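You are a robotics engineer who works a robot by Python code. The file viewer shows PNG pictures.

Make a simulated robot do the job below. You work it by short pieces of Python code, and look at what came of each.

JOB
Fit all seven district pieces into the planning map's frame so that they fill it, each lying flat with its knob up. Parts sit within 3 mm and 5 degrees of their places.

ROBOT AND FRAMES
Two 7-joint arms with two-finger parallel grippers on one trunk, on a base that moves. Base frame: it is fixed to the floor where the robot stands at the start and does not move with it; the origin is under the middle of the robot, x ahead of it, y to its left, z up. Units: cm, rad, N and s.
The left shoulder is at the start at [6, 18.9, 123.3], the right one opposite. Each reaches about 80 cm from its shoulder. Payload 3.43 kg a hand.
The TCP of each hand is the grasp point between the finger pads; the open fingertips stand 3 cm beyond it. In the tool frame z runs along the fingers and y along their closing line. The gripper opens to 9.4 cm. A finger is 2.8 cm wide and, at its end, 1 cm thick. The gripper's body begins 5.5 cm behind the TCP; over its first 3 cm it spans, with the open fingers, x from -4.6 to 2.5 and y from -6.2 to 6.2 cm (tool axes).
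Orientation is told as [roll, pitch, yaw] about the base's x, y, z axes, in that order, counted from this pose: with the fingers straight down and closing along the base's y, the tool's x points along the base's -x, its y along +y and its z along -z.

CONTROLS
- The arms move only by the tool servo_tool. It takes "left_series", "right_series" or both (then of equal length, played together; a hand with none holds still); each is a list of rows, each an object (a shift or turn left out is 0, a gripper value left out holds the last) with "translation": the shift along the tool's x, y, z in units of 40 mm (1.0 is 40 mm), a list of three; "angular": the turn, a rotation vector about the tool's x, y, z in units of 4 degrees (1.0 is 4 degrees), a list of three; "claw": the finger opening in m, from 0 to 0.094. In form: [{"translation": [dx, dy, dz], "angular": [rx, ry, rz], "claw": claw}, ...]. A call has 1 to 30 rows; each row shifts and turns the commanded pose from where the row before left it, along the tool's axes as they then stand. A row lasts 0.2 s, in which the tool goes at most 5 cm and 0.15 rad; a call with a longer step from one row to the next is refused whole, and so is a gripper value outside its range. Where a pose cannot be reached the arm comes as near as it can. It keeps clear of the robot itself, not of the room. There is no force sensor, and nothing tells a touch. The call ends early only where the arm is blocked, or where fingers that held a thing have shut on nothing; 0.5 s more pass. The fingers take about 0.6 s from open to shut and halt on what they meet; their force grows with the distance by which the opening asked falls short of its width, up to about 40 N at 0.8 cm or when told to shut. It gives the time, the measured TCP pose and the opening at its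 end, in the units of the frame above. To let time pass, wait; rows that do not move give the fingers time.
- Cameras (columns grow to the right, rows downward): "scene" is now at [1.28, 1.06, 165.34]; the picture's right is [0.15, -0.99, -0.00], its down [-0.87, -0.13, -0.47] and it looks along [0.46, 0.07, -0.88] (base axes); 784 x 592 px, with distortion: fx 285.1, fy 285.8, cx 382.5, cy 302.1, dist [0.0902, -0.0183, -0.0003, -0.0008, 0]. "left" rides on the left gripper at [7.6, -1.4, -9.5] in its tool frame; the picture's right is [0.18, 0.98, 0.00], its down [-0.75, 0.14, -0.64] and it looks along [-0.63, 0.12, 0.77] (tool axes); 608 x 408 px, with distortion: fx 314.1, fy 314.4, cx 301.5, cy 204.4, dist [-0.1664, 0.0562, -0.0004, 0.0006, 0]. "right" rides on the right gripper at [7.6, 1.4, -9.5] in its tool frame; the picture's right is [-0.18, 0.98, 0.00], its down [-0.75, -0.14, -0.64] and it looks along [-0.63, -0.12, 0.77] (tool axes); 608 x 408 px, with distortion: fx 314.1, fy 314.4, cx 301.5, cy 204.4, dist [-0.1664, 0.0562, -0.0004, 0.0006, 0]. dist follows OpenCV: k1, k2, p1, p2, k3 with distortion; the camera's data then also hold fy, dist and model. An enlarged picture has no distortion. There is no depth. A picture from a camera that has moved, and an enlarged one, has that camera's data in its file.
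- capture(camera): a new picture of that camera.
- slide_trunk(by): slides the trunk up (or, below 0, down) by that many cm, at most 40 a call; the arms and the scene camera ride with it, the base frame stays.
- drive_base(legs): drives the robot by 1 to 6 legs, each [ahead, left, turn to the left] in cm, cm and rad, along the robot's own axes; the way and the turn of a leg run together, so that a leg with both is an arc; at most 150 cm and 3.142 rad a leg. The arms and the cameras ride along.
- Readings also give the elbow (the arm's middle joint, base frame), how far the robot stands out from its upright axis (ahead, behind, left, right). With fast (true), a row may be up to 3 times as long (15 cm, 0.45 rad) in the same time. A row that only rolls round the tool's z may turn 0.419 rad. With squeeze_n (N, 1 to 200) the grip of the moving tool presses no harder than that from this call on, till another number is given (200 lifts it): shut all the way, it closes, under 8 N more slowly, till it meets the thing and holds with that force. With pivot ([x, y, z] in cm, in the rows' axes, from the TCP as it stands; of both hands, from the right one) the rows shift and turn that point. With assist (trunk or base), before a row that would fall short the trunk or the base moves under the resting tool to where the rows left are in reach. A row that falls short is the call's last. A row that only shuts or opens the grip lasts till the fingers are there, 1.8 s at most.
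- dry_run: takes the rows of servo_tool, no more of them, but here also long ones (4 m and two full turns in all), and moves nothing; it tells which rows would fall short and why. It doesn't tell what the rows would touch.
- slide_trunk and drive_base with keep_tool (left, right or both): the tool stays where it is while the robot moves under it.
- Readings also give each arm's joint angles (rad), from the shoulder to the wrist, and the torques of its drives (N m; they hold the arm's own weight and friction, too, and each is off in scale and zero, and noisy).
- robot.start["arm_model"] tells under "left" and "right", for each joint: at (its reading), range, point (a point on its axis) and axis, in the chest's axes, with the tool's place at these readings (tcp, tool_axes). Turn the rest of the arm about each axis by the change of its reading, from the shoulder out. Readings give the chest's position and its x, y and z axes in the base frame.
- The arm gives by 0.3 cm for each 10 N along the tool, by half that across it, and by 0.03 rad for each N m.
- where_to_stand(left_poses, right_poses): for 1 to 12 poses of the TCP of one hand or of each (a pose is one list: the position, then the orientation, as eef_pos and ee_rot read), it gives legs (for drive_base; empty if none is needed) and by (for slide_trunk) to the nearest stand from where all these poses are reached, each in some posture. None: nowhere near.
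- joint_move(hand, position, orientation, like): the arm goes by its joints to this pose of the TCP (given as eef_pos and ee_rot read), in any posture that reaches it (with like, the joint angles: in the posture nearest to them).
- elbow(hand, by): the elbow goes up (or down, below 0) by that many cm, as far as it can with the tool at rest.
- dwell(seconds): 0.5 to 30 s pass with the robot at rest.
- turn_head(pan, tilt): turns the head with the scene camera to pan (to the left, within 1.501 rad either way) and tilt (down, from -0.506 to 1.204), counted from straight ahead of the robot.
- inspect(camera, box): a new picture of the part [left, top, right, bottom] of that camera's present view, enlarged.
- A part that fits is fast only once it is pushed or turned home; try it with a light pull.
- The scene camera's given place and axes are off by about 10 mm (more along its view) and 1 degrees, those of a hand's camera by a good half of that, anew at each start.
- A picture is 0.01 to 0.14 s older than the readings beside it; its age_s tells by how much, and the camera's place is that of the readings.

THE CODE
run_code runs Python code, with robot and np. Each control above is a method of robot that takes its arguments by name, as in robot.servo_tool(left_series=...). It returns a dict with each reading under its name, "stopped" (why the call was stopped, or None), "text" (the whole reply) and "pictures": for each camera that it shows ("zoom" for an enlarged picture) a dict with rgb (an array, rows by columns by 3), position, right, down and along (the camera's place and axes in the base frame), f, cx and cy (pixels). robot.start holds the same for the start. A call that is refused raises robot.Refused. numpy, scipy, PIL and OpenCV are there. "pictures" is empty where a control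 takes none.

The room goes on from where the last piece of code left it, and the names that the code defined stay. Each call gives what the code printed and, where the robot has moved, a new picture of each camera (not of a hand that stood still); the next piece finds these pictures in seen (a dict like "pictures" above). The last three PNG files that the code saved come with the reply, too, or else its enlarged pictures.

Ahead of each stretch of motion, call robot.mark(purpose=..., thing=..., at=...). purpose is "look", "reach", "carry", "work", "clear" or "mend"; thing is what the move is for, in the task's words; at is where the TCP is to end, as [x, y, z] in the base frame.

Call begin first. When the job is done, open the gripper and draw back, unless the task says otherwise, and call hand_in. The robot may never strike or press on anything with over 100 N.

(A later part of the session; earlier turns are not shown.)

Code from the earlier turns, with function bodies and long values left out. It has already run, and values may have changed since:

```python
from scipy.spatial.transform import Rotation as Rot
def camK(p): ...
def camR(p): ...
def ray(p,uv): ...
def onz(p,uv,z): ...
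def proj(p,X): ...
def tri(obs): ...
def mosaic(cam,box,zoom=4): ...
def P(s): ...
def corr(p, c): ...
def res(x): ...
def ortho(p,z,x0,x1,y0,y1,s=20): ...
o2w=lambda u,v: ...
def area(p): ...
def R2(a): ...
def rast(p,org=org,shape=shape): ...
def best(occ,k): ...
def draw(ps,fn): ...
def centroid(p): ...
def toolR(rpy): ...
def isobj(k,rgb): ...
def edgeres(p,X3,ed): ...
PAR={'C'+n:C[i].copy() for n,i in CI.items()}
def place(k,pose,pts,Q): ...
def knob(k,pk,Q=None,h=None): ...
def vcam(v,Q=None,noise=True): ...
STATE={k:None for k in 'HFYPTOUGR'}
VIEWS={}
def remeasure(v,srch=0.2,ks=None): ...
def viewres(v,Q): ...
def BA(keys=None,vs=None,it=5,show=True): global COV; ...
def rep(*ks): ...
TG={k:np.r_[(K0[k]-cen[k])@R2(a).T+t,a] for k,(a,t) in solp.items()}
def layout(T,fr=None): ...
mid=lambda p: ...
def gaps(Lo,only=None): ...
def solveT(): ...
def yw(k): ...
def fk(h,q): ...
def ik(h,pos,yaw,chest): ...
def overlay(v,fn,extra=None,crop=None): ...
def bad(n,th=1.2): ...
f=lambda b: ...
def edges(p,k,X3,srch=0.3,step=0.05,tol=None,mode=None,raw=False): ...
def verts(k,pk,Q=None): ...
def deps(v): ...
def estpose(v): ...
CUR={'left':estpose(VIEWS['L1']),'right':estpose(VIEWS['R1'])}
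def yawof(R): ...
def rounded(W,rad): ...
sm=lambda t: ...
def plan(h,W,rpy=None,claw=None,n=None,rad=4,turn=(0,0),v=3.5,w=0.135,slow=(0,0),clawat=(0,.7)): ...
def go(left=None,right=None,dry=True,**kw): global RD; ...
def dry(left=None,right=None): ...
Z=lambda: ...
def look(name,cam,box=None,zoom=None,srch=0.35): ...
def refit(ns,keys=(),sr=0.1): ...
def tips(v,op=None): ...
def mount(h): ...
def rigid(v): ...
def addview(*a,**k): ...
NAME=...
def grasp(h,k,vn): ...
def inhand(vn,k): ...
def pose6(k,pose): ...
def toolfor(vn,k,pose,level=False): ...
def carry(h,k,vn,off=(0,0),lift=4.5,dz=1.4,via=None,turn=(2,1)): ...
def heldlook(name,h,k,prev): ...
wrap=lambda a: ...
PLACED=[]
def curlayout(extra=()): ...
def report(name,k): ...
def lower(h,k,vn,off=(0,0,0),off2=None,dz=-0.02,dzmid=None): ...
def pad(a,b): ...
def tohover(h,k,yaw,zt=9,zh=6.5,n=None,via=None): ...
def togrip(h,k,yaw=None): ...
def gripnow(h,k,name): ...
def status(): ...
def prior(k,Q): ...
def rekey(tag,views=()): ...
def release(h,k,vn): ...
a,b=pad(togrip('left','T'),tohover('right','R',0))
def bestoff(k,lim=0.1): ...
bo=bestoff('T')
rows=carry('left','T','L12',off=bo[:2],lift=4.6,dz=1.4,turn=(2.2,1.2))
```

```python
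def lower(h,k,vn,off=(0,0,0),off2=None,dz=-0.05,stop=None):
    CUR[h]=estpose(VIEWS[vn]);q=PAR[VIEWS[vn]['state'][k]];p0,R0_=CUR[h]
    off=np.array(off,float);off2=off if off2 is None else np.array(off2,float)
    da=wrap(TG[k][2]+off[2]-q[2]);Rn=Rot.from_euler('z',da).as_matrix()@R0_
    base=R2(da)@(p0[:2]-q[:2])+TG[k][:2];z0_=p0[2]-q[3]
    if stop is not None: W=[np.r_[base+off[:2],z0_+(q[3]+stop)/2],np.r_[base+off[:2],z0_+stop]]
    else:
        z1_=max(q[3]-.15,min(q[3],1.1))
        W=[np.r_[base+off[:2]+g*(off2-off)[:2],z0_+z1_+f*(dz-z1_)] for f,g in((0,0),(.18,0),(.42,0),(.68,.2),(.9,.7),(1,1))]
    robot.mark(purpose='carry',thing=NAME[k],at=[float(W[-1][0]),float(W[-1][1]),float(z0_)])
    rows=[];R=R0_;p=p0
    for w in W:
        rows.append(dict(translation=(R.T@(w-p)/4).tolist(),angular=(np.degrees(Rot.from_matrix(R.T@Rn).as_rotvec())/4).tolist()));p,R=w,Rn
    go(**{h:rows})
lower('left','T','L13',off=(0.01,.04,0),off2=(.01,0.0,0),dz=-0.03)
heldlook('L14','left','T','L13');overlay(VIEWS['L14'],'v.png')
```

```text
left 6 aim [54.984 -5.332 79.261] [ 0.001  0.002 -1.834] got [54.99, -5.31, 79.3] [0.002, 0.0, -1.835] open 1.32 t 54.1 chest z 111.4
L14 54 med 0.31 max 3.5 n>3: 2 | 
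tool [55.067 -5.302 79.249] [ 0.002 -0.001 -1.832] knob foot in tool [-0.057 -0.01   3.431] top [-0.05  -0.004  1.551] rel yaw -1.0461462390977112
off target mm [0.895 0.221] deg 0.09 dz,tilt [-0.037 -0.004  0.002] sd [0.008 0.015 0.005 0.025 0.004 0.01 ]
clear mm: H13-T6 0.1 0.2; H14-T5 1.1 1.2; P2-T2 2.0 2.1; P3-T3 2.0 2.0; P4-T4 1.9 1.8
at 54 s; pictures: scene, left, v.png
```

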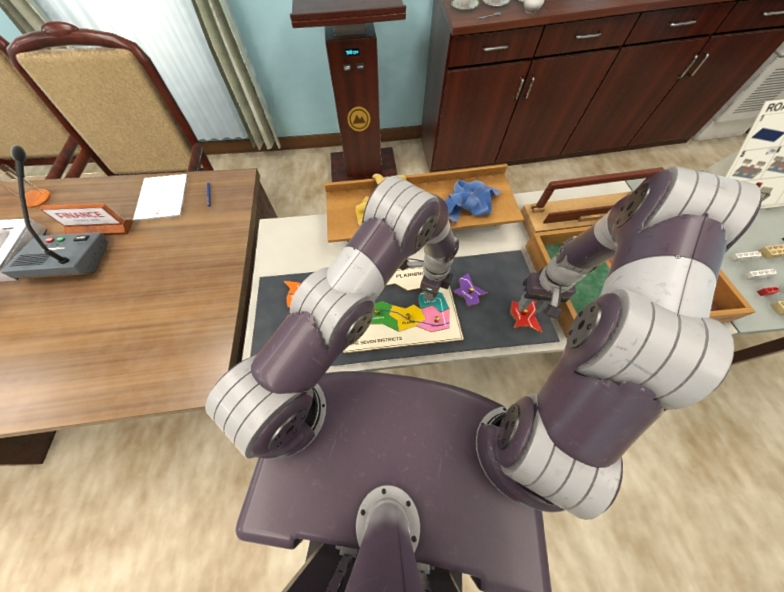

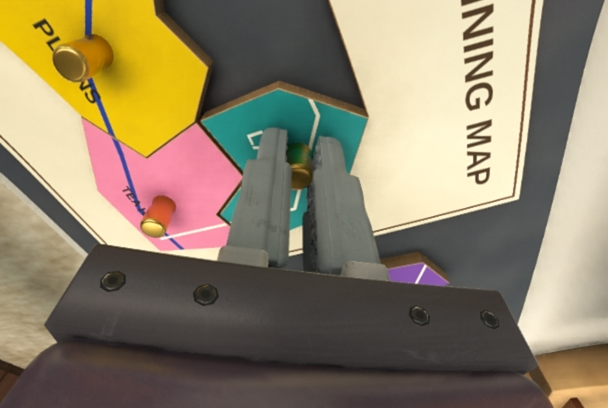

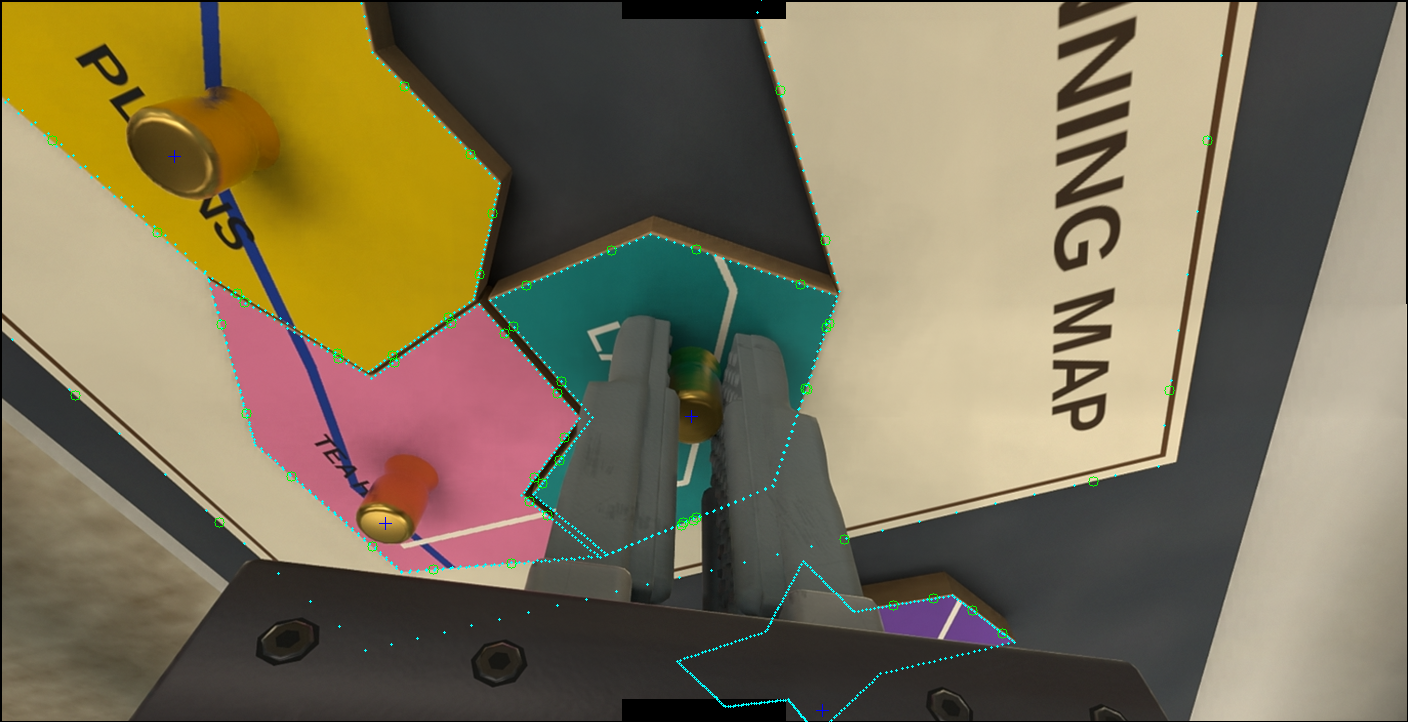

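```python
look('R14','right');refit(['R14']);CUR['right']=estpose(VIEWS['R14']);print(CUR['right'][0])
release('left','T','L14')
a,b=pad(tohover('left','O',-90),togrip('right','R'));dry(a,b);go(a,b)
gripnow('right','R','R15')
look('L15','left');look('S15','scene');refit(['L15','R15','S15'],[STATE[j] for j in PLACED]+[STATE['R']]);status();overlay(VIEWS['S15'],'s.png')
```

```text
R14 38 med 0.20 max 1.6 n>3: 0 | 
[ 53.338 -32.49   82.079]
left 1 aim [55.067 -5.302 79.249] [ 0.002 -0.001 -1.832] got [55.01, -5.38, 79.21] [0.001, 0.001, -1.835] open 3.19 t 54.7 chest z 111.39
every row is in reach
left 18 aim [49.416 34.458 82.355] [ 0.    -0.    -1.571] got [49.35, 34.54, 82.32] [0.0, 0.0, -1.578] open 3.19 t 58.6 chest z 111.37
right 18 aim [ 53.156 -32.401  79.205] [0.    0.    0.007] got [53.08, -32.42, 79.29] [0.002, 0.001, 0.007] open 3.19 t 58.6 chest z 111.37
right 1 aim [ 53.156 -32.401  79.205] [0.    0.    0.007] got [53.06, -32.45, 79.24] [0.002, 0.001, 0.0] open 1.27 t 60.1 chest z 111.37
R15 26 med 0.32 max 2.4 n>3: 0 | 
tool [ 53.171 -32.354  79.144] [ 0.003 -0.002  0.002] knob foot in tool [-0.072 -0.034  3.289] top [-0.075 -0.029  1.409] rel yaw 0.0002374156670908647
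[ 0.093  0.022  0.003  0.001  0.    -0.   ]
R15 26 med 0.33 max 2.3 n>3: 0 | L15 20 med 0.21 max 2.0 n>3: 0 | S15 134 med 0.18 max 1.7 n>3: 0 | 
P off mm [-0.09  0.04] deg 0.26 []
Y off mm [-0.79 -0.3 ] deg -0.15 []
G off mm [-0.68 -0.25] deg -0.17 []
T off mm [0.95 0.39] deg 0.11 []
at 60 s; pictures: scene, right, left, v.png, s.png
```

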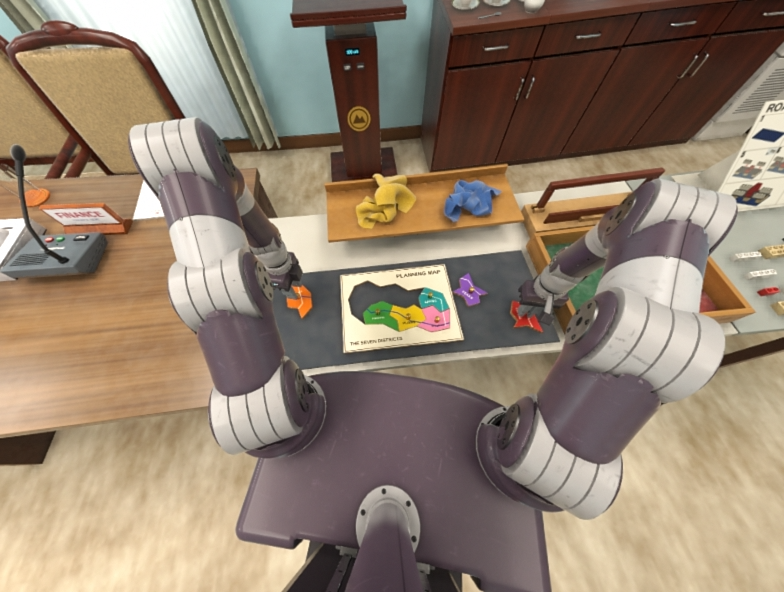

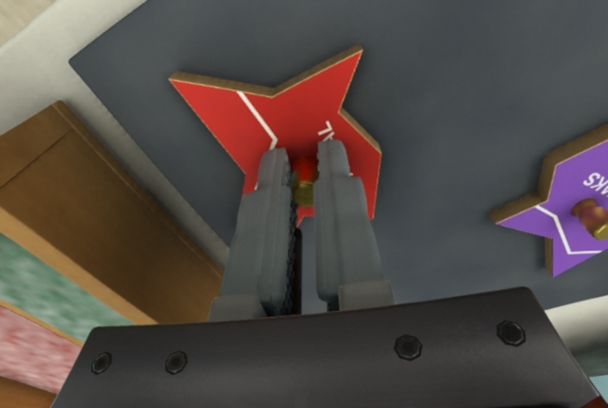

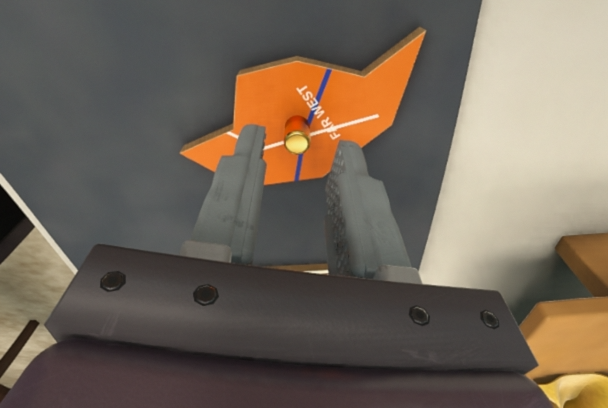

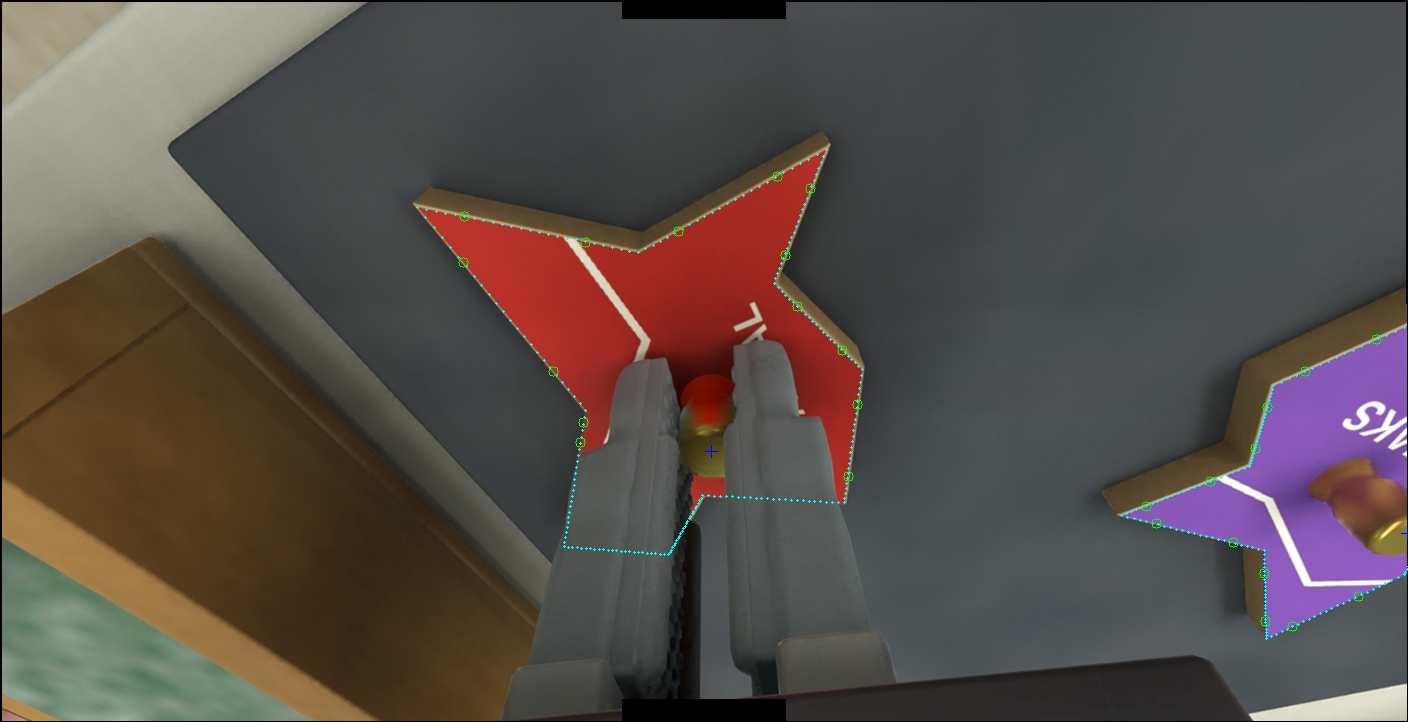

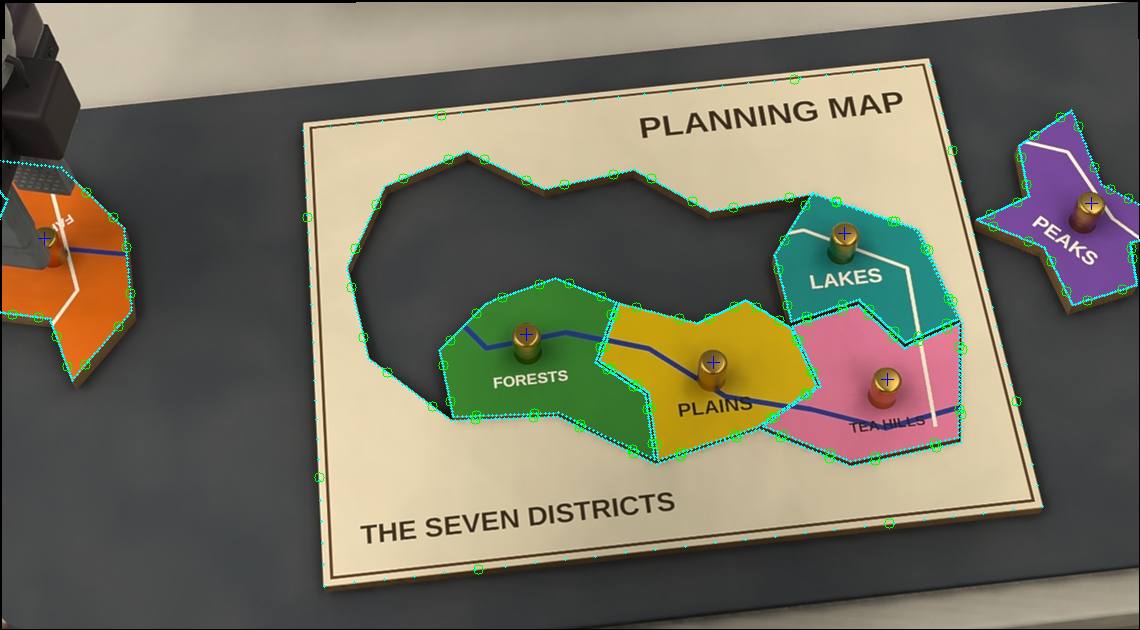

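```python
BA(it=2,show=False);solveT();bo=bestoff('R');inhand('R15','R')
rows=carry('right','R','R15',off=bo[:2],lift=4.6,dz=1.4,turn=(2.2,1.2));dry(right=rows);go(right=rows)
heldlook('R16','right','R','R15');overlay(VIEWS['R16'],'v.png')
```

```text
gap frame, pieces [0.165 0.171] rms 0.0128267987686351
best offset [ 1.085 -0.1    0.8  ]
tool [ 53.169 -32.36   79.157] [ 0.003 -0.002  0.002] knob foot in tool [-0.073 -0.03   3.281] top [-0.077 -0.025  1.402] rel yaw 0.00047262504363931326
every row is in reach
right 17 aim [53.615  1.629 80.556] [0.   0.   1.57] got [53.5, 1.72, 80.66] [0.005, 0.0, 1.571] open 1.27 t 64.0 chest z 111.42
R16 76 med 0.29 max 5.1 n>3: 3 | 
tool [53.481  1.818 80.586] [0.005 0.001 1.57 ] knob foot in tool [-0.068 -0.03   3.278] top [-0.071 -0.029  1.398] rel yaw 0.0005194461689048691
off target mm [-1.619  2.621] deg -0.01 dz,tilt [ 1.432 -0.002  0.005] sd [0.006 0.014 0.002 0.019 0.01  0.009]
clear mm: H11-R6 3.3 3.6; H12-R5 2.0 2.0; R3-T1 3.9 3.9; R4-T0 2.2 2.3; R0-Y0 -0.4 -0.3; R1-Y1 2.1 2.2; R2-Y2 -0.9 -0.9
at 64 s; pictures: scene, right, v.png
```

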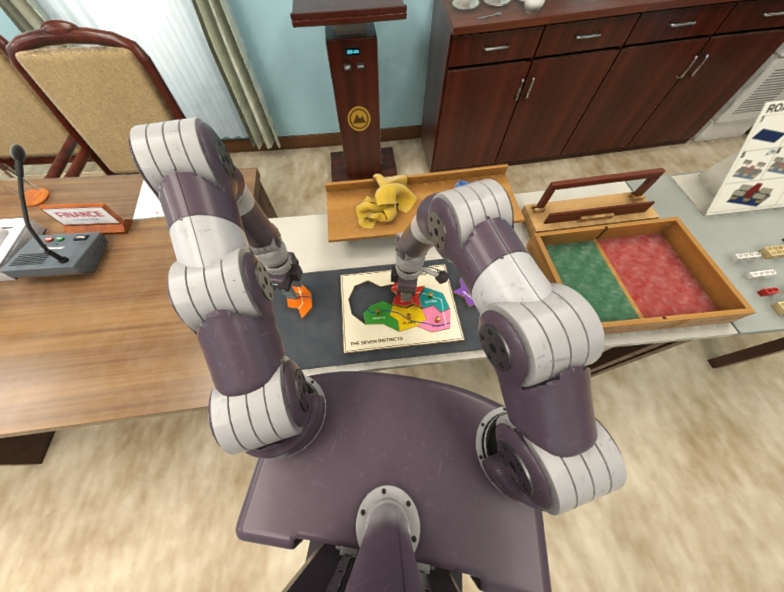

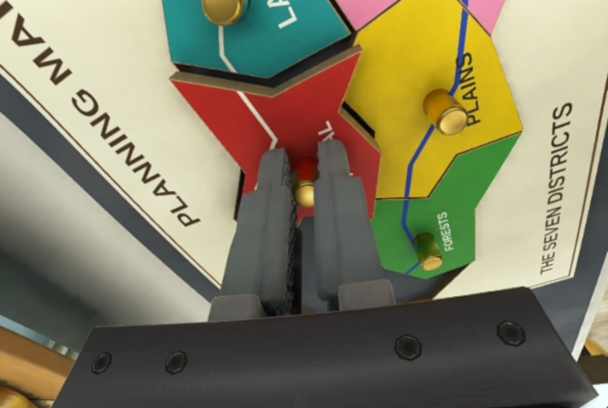

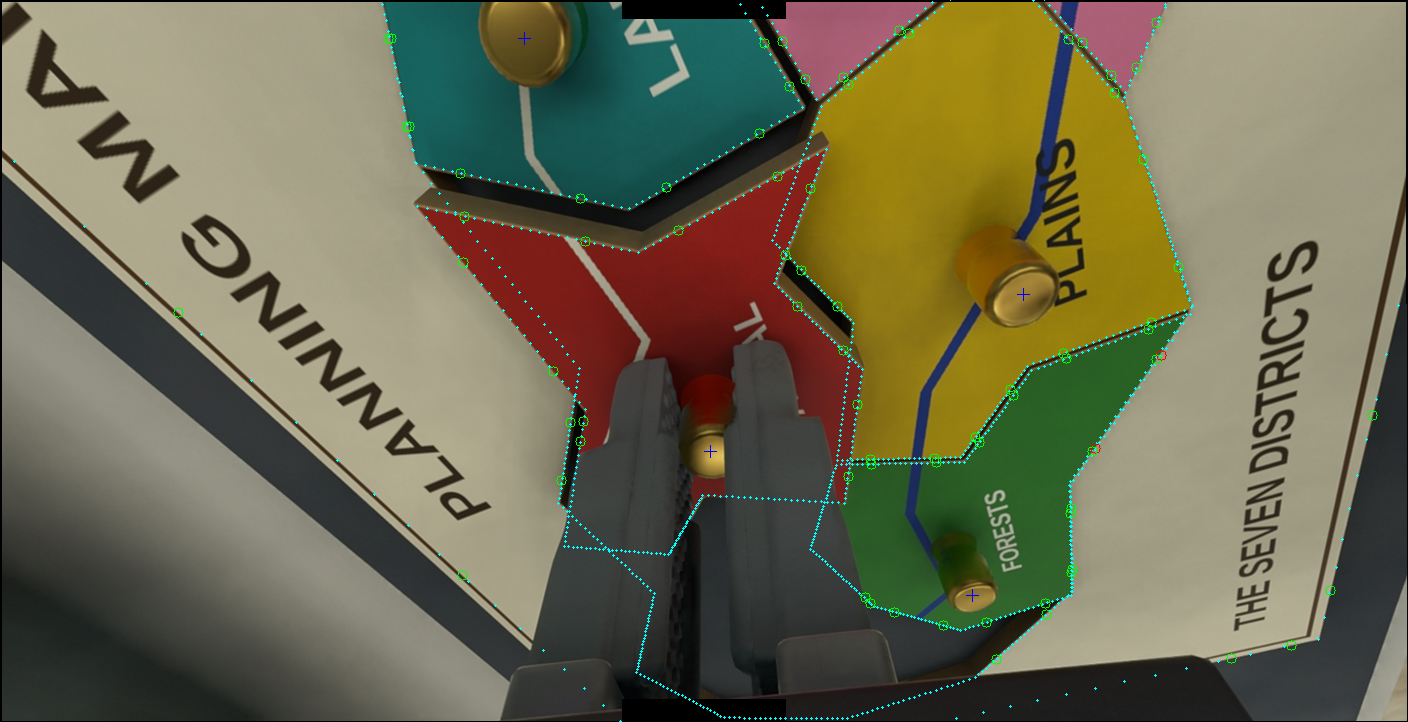

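```python
lower('right','R','R16',off=(-.02,.09,0),stop=1.15)
heldlook('R17','right','R','R16');overlay(VIEWS['R17'],'v.png')
```

```text
right 2 aim [53.623  1.646 80.303] [0.005 0.001 1.57 ] got [53.73, 1.46, 80.34] [0.005, 0.0, 1.571] open 1.27 t 64.6 chest z 111.42
R17 78 med 0.35 max 5.6 n>3: 7 | 
tool [53.704  1.485 80.34 ] [0.006 0.001 1.569] knob foot in tool [-0.078 -0.027  3.288] top [-0.074 -0.021  1.408] rel yaw 0.0006932980301241898
off target mm [ 0.551 -0.628] deg -0.05 dz,tilt [1.176 0.001 0.003] sd [0.006 0.014 0.002 0.019 0.01  0.009]
clear mm: H11-R6 -0.0 0.3; H12-R5 1.1 1.0; R3-T1 0.1 0.2; R4-T0 0.0 0.1; R0-Y0 2.2 2.3; R1-Y1 2.0 2.0; R2-Y2 2.4 2.5
at 65 s; pictures: scene, v.png
```

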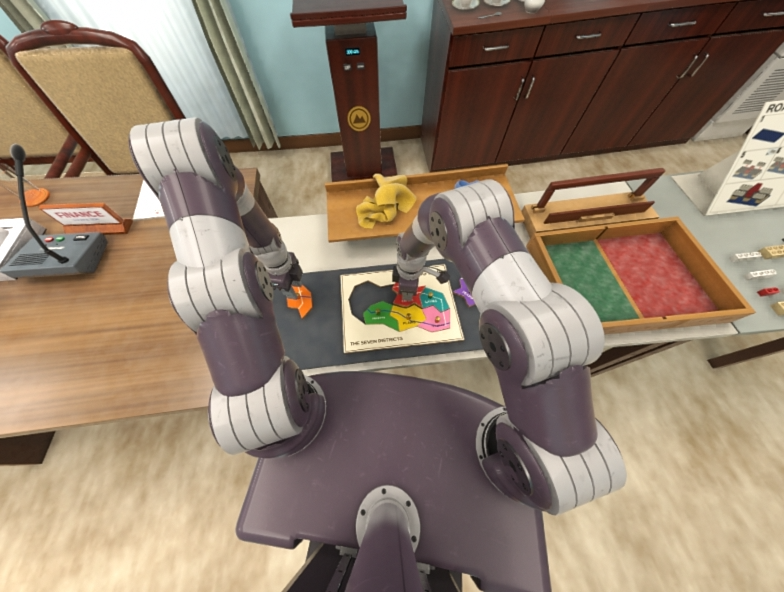

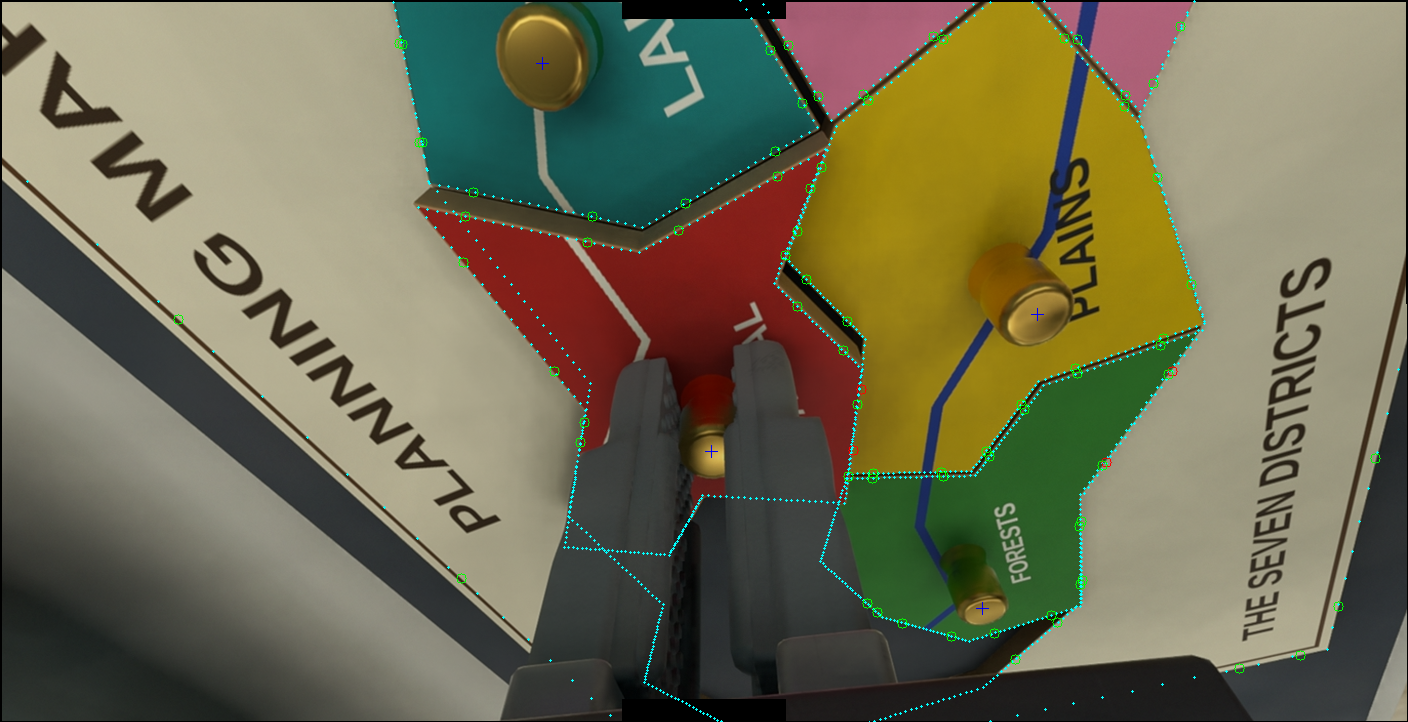

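```python
def nudge(h,d,n=3):
    R=CUR[h][1];go(**{h:[dict(translation=(R.T@np.array(d)/n/4).tolist())]*n})
def minclear(k): return gaps(curlayout(k),k)[0].min()*10-.62
def curoff(k): q=PAR[STATE[k]];return np.r_[q[:2]-TG[k][:2],wrap(q[2]-TG[k][2])]
CUR['right']=estpose(VIEWS['R17']);nudge('right',[-.052,.097,-.04])
heldlook('R18','right','R','R17');last='R18'
if minclear('R')>0.4:
    lower('right','R','R18',off=curoff('R'),off2=(.02,0.01,0),dz=-0.03)
    heldlook('R19','right','R','R18');last='R19'
overlay(VIEWS[last],'v.png')
```

```text
right 3 aim [53.652  1.582 80.3  ] [0.006 0.001 1.569] got [53.72, 1.5, 80.41] [0.005, 0.0, 1.571] open 1.27 t 65.3 chest z 111.42
R18 78 med 0.33 max 5.6 n>3: 9 | 
tool [53.711  1.556 80.311] [0.005 0.001 1.569] knob foot in tool [-0.076 -0.028  3.286] top [-0.074 -0.023  1.406] rel yaw 0.0006097618348812617
off target mm [0.644 0.053] deg -0.05 dz,tilt [ 1.15  -0.     0.003] sd [0.006 0.014 0.002 0.019 0.01  0.009]
clear mm: H11-R6 0.2 0.5; H12-R5 0.8 0.7; R3-T1 0.8 0.8; R4-T0 0.7 0.8; R0-Y0 2.2 2.3; R1-Y1 2.5 2.5; R2-Y2 2.2 2.2
at 65 s; pictures: scene, v.png
```

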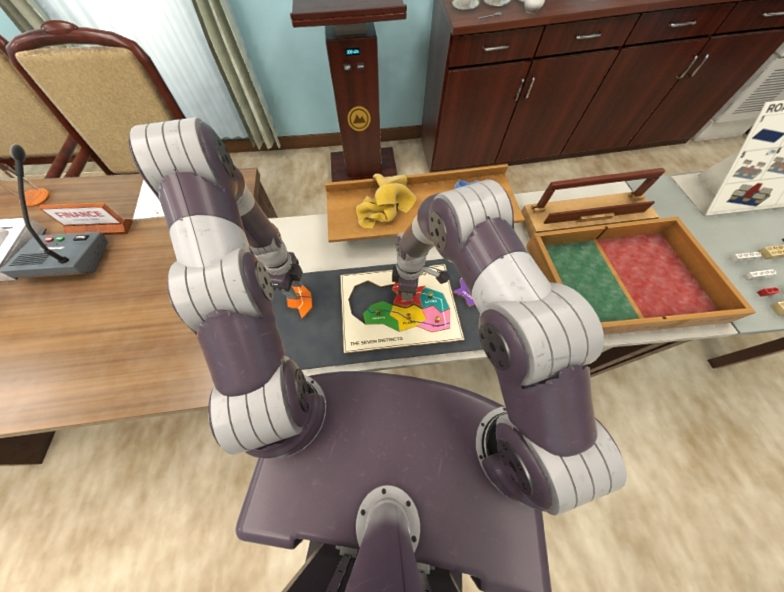

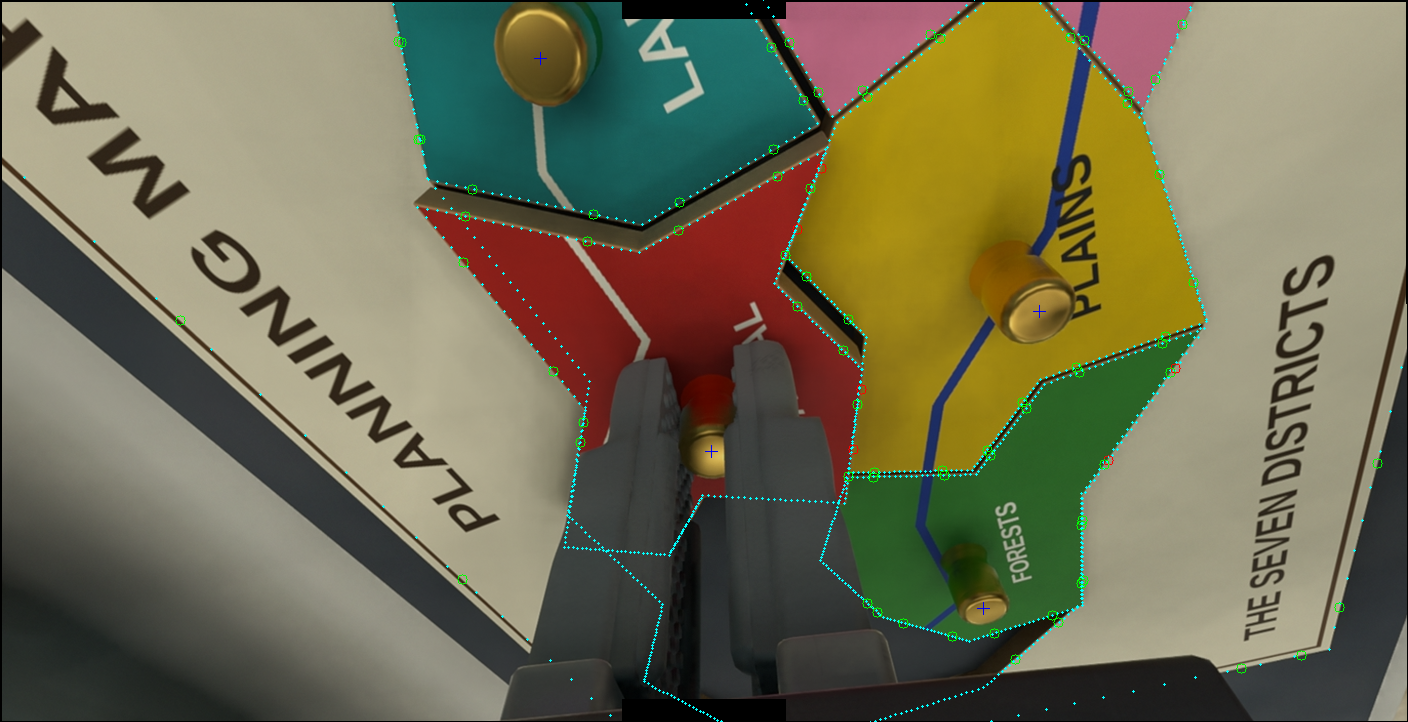

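```python
lower('right','R','R18',off=(-.015,.03,0),off2=(-.015,0.02,0),dz=-0.03)
heldlook('R19','right','R','R18');overlay(VIEWS['R19'],'v.png')
```

```text
right 6 aim [53.631  1.571 79.131] [0.005 0.001 1.57 ] got [53.44, 1.61, 79.15] [0.003, 0.0, 1.571] open 1.27 t 66.9 chest z 111.43
R19 80 med 0.84 max 8.4 n>3: 23 | 
tool [53.486  1.562 79.127] [0.004 0.002 1.57 ] knob foot in tool [-0.065 -0.03   3.268] top [-0.07  -0.026  1.388] rel yaw 0.00012060581549633298
off target mm [-1.526 -0.02 ] deg -0.03 dz,tilt [-0.015 -0.004  0.002] sd [0.005 0.015 0.002 0.019 0.01  0.009]
clear mm: H11-R6 2.1 2.4; H12-R5 2.8 2.7; R3-T1 1.3 1.4; R4-T0 -0.2 -0.1; R0-Y0 0.1 0.2; R1-Y1 0.7 0.7; R2-Y2 0.3 0.4
at 67 s; pictures: scene, right, v.png
```

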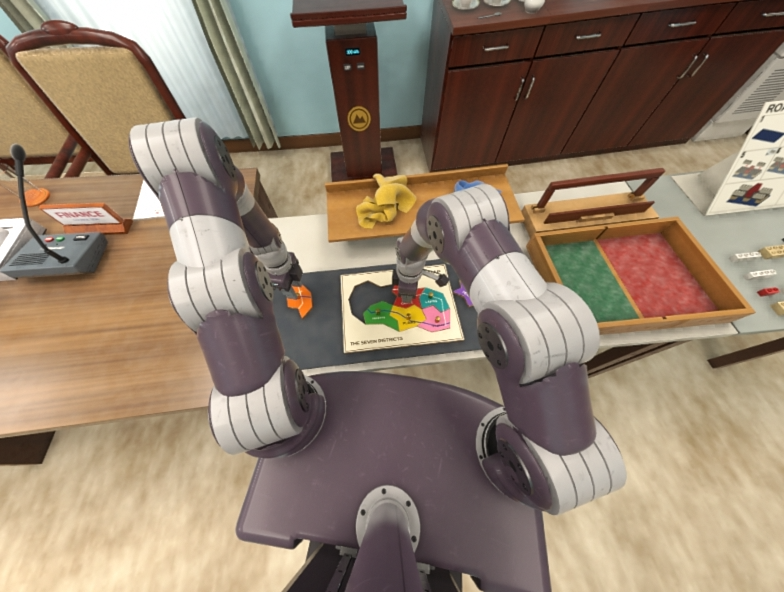

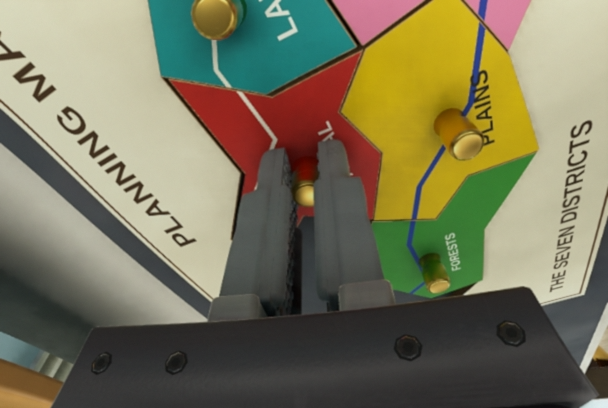

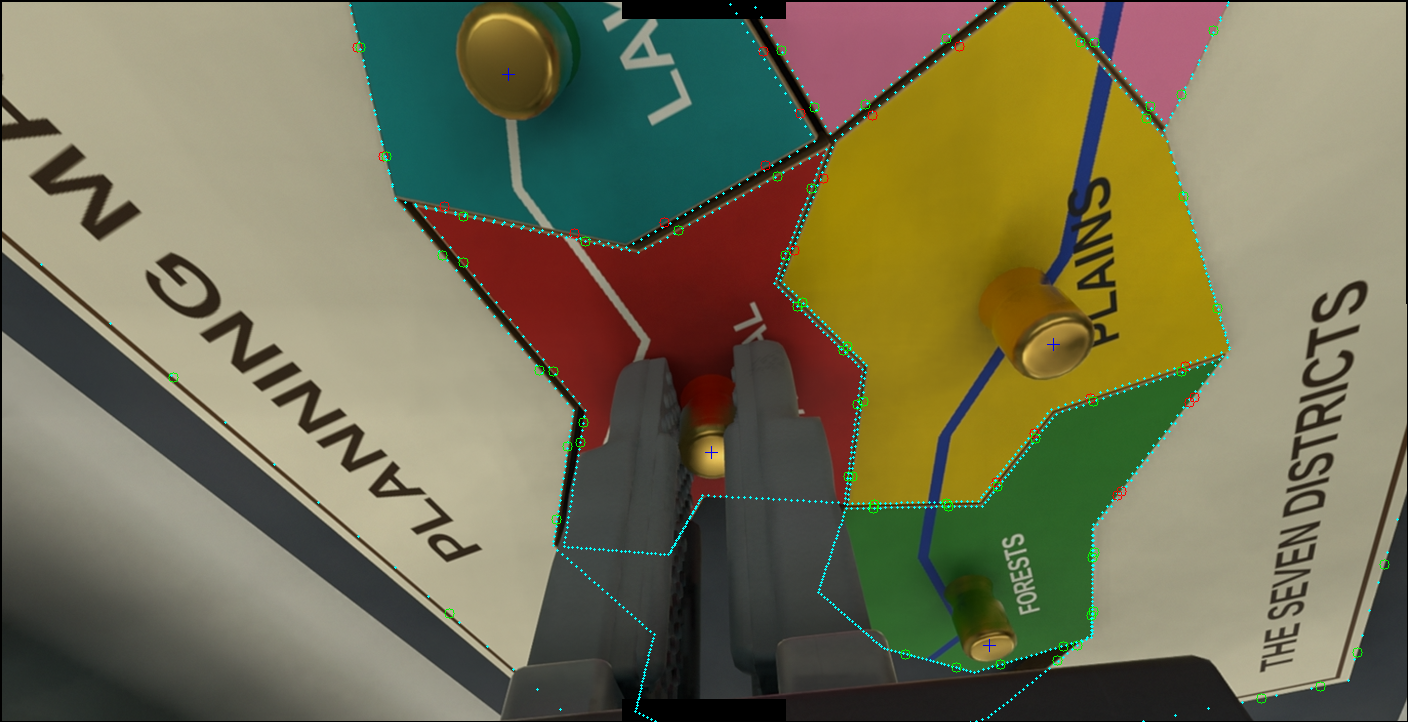

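```python
rekey('19',['R19']);refit(['R19'],[STATE[j] for j in PLACED]+[STATE['R']]);status()
CUR['right']=estpose(VIEWS['R19']);nudge('right',[.16,-.01,0.01])
heldlook('R20','right','R','R19');overlay(VIEWS['R20'],'v.png')
```

```text
R19 80 med 0.32 max 7.3 n>3: 2 | 
P off mm [-0.32  0.26] deg 0.16 []
Y off mm [-1.22  0.49] deg -0.16 []
G off mm [-0.61  0.09] deg 0.01 []
T off mm [ 0.42 -0.1 ] deg -0.08 []
right 3 aim [53.628  1.567 79.142] [0.003 0.002 1.569] got [53.77, 1.78, 79.12] [0.003, 0.0, 1.571] open 1.27 t 67.8 chest z 111.43
R20 78 med 0.33 max 7.5 n>3: 2 | 
tool [53.606  1.686 79.131] [0.004 0.001 1.568] knob foot in tool [-0.064 -0.031  3.268] top [-0.07  -0.026  1.389] rel yaw -0.0008408675334348192
off target mm [-0.315  1.22 ] deg -0.19 dz,tilt [-0.011 -0.005  0.001] sd [0.005 0.014 0.002 0.019 0.01  0.009]
clear mm: H11-R6 1.5 1.7; H12-R5 1.4 1.2; R3-T1 2.6 2.6; R4-T0 2.0 2.1; R0-Y0 1.7 1.8; R1-Y1 2.4 2.4; R2-Y2 1.5 1.5
at 68 s; pictures: scene, v.png
```

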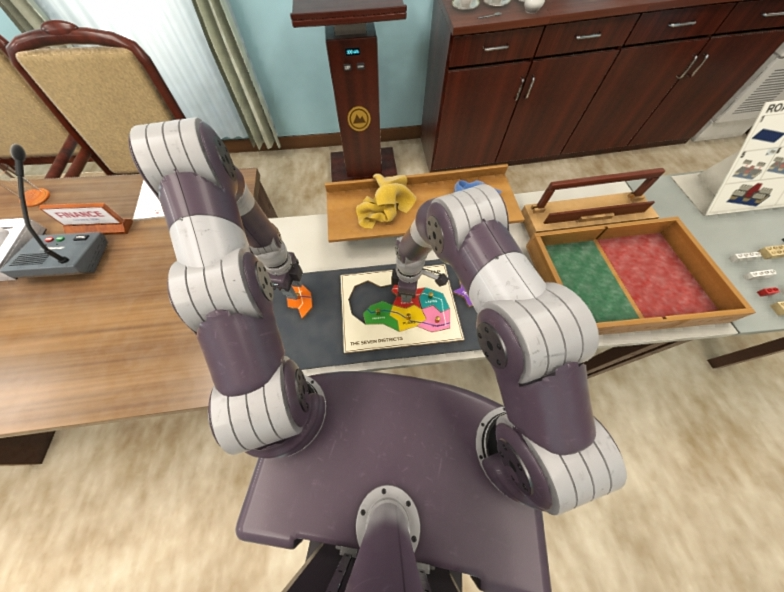

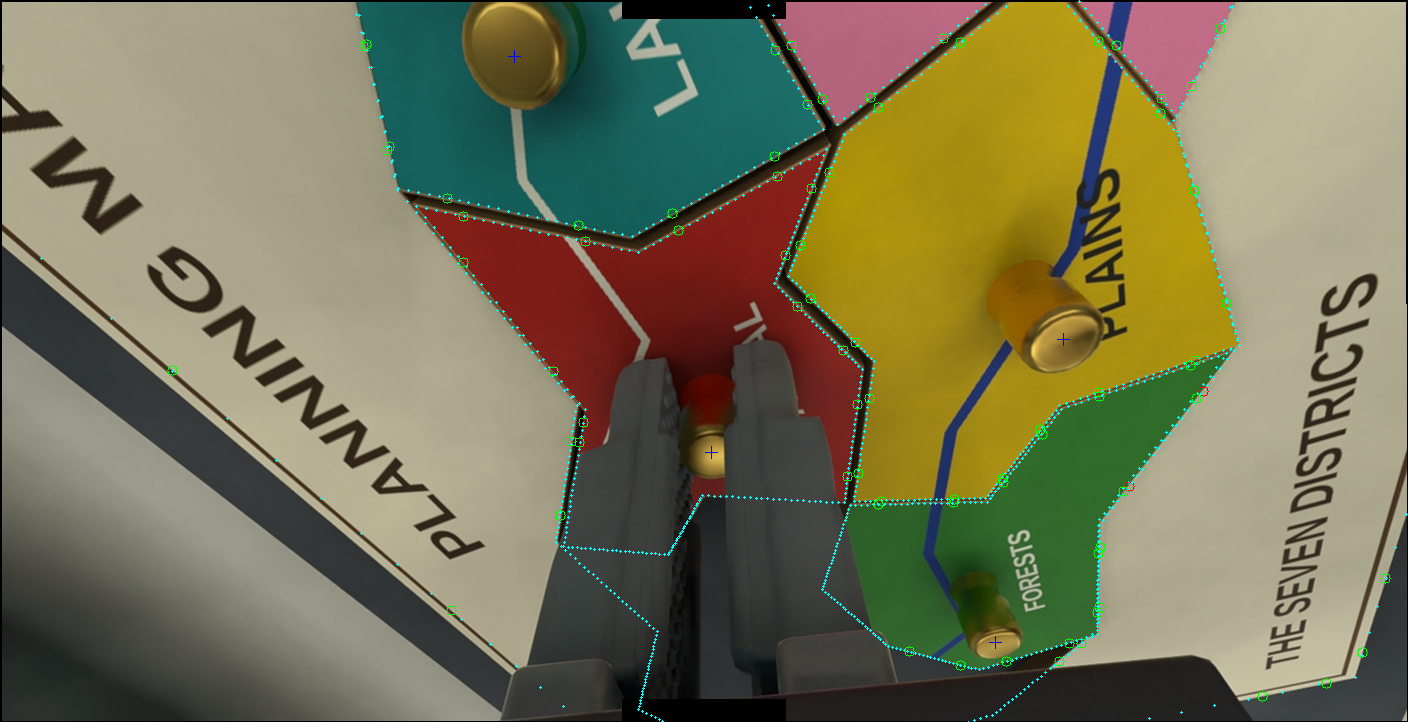

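```python
CUR['right']=estpose(VIEWS['R20']);nudge('right',[.06,-.19,0.0])
rekey('21');heldlook('R21','right','R','R20');refit(['R21'],[STATE[j] for j in PLACED]+[STATE['R']]);status();report('R21','R')
```

```text
right 3 aim [53.666  1.496 79.131] [0.004 0.001 1.568] got [53.69, 1.59, 79.13] [0.003, 0.0, 1.571] open 1.27 t 68.6 chest z 111.43
R21 80 med 0.30 max 7.6 n>3: 2 | 
tool [53.69   1.636 79.129] [0.004 0.001 1.569] knob foot in tool [-0.065 -0.031  3.272] top [-0.072 -0.026  1.392] rel yaw -0.0019525342020139114
off target mm [0.514 0.748] deg -0.24 dz,tilt [-0.017 -0.005  0.001] sd [0.005 0.014 0.002 0.019 0.01  0.009]
clear mm: H11-R6 0.5 0.7; H12-R5 0.8 0.6; R3-T1 1.9 1.9; R4-T0 1.9 2.0; R0-Y0 2.7 2.6; R1-Y1 2.8 2.8; R2-Y2 2.4 2.4
R21 80 med 0.28 max 7.8 n>3: 2 | 
P off mm [-0.31  0.34] deg 0.18 []
Y off mm [-1.23  0.57] deg -0.15 []
G off mm [-0.69  0.17] deg 0.02 []
T off mm [ 0.43 -0.01] deg -0.07 []
tool [53.69   1.645 79.13 ] [0.004 0.001 1.569] knob foot in tool [-0.065 -0.031  3.272] top [-0.072 -0.026  1.393] rel yaw -0.0019431576585990928
off target mm [0.509 0.837] deg -0.23 dz,tilt [-0.016 -0.005  0.001] sd [0.009 0.022 0.002 0.02  0.01  0.009]
clear mm: H11-R6 0.6 0.8; H12-R5 0.8 0.6; R3-T1 1.9 1.9; R4-T0 1.9 2.0; R0-Y0 2.7 2.6; R1-Y1 2.8 2.8; R2-Y2 2.4 2.4
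at 69 s; pictures: scene, 337_zoom.png, 338_zoom.png, 339_zoom.png
```

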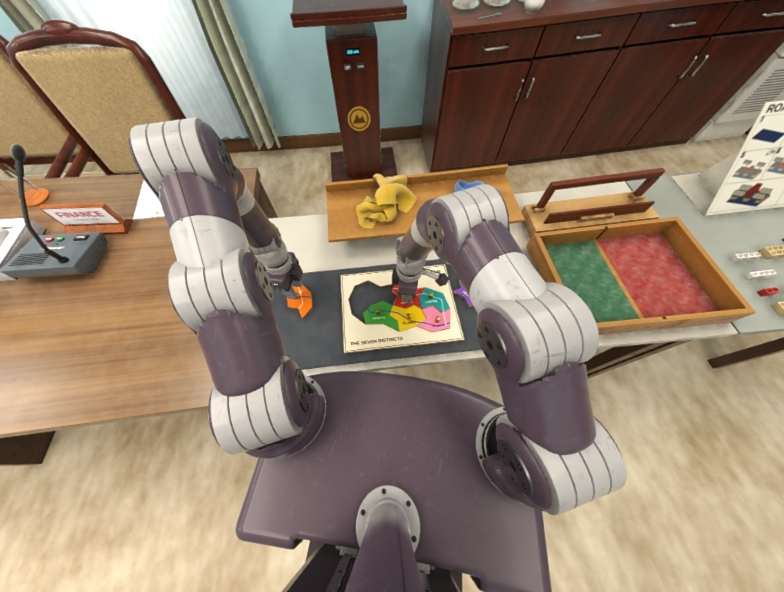

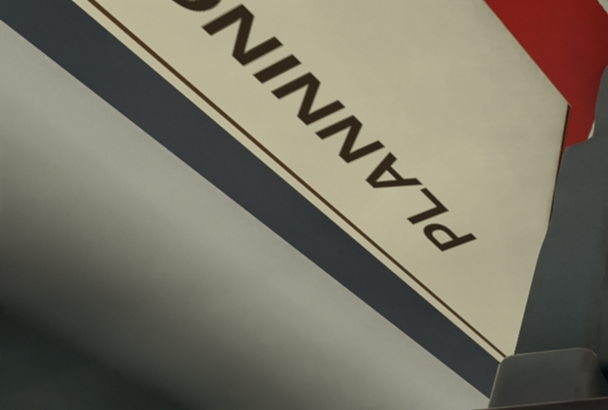

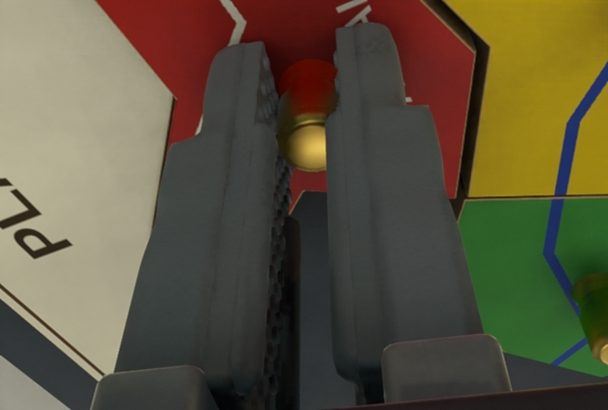

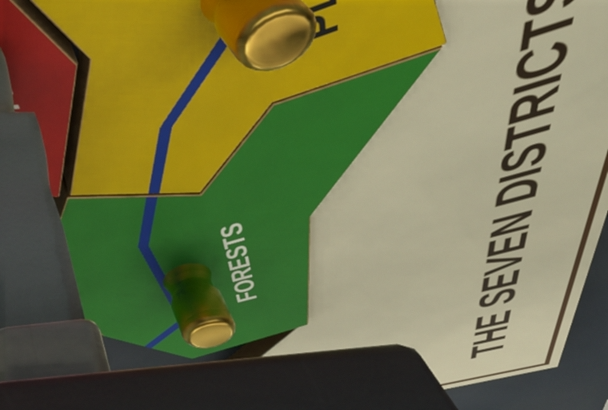

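```python
look('L21','left');refit(['L21']);CUR['left']=estpose(VIEWS['L21']);print(CUR['left'][0])
CUR['right']=estpose(VIEWS['R21']);nudge('right',[-.01,-.13,0.0],2)
PAR['tmpR']=PAR[STATE['R']]+[0,-.1,0,0,0,0];STATE['R']='tmpR'
release('right','R','R21')
a,b=pad(togrip('left','O'),tohover('right','U',30));dry(a,b);go(a,b)
gripnow('left','O','L22')
look('R22','right');look('S22','scene');refit(['L22','R22','S22'],[STATE[j] for j in PLACED]+[STATE['O']]);status();overlay(VIEWS['S22'],'s.png')
```

```text
L21 18 med 0.15 max 1.6 n>3: 0 | 
[49.469 34.648 82.264]
right 2 aim [53.68   1.515 79.13 ] [0.004 0.001 1.569] got [53.59, 1.41, 79.2] [0.005, -0.002, 1.572] open 1.27 t 69.4 chest z 111.42
right 1 aim [53.69   1.645 79.13 ] [0.004 0.001 1.569] got [53.78, 1.42, 79.1] [0.009, -0.001, 1.571] open 3.2 t 69.9 chest z 111.42
every row is in reach
left 13 aim [49.386 34.437 79.225] [ 0.    -0.    -1.577] got [49.42, 34.22, 79.24] [0.0, 0.0, -1.578] open 3.19 t 73.6 chest z 111.3
right 13 aim [ 58.427 -17.412  82.375] [0.    0.    0.524] got [58.44, -17.74, 82.43] [0.002, -0.001, 0.527] open 3.2 t 73.6 chest z 111.3
left 1 aim [49.386 34.437 79.225] [ 0.    -0.    -1.577] got [49.37, 34.18, 79.25] [0.006, 0.001, -1.578] open 1.31 t 74.8 chest z 111.3
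L22 18 med 0.46 max 2.7 n>3: 0 | 
tool [49.37  34.196 79.293] [ 0.004 -0.001 -1.578] knob foot in tool [ 0.19  -0.053  3.418] top [ 0.188 -0.046  1.538] rel yaw 1.5767367143453637
[-0.054 -0.052 -0.001 -0.     0.    -0.   ]
L22 18 med 0.45 max 2.8 n>3: 0 | R22 66 med 0.24 max 2.8 n>3: 0 | S22 146 med 0.22 max 1.5 n>3: 0 | 
P off mm [-0.24  0.1 ] deg 0.12 []
Y off mm [-1.15  0.32] deg -0.02 []
G off mm [-0.66 -0.13] deg -0.1 []
T off mm [ 0.32 -0.78] deg 0.03 []
R off mm [ 0.2  -1.34] deg 0.0 []
at 75 s; pictures: scene, right, left, v.png, s.png
```

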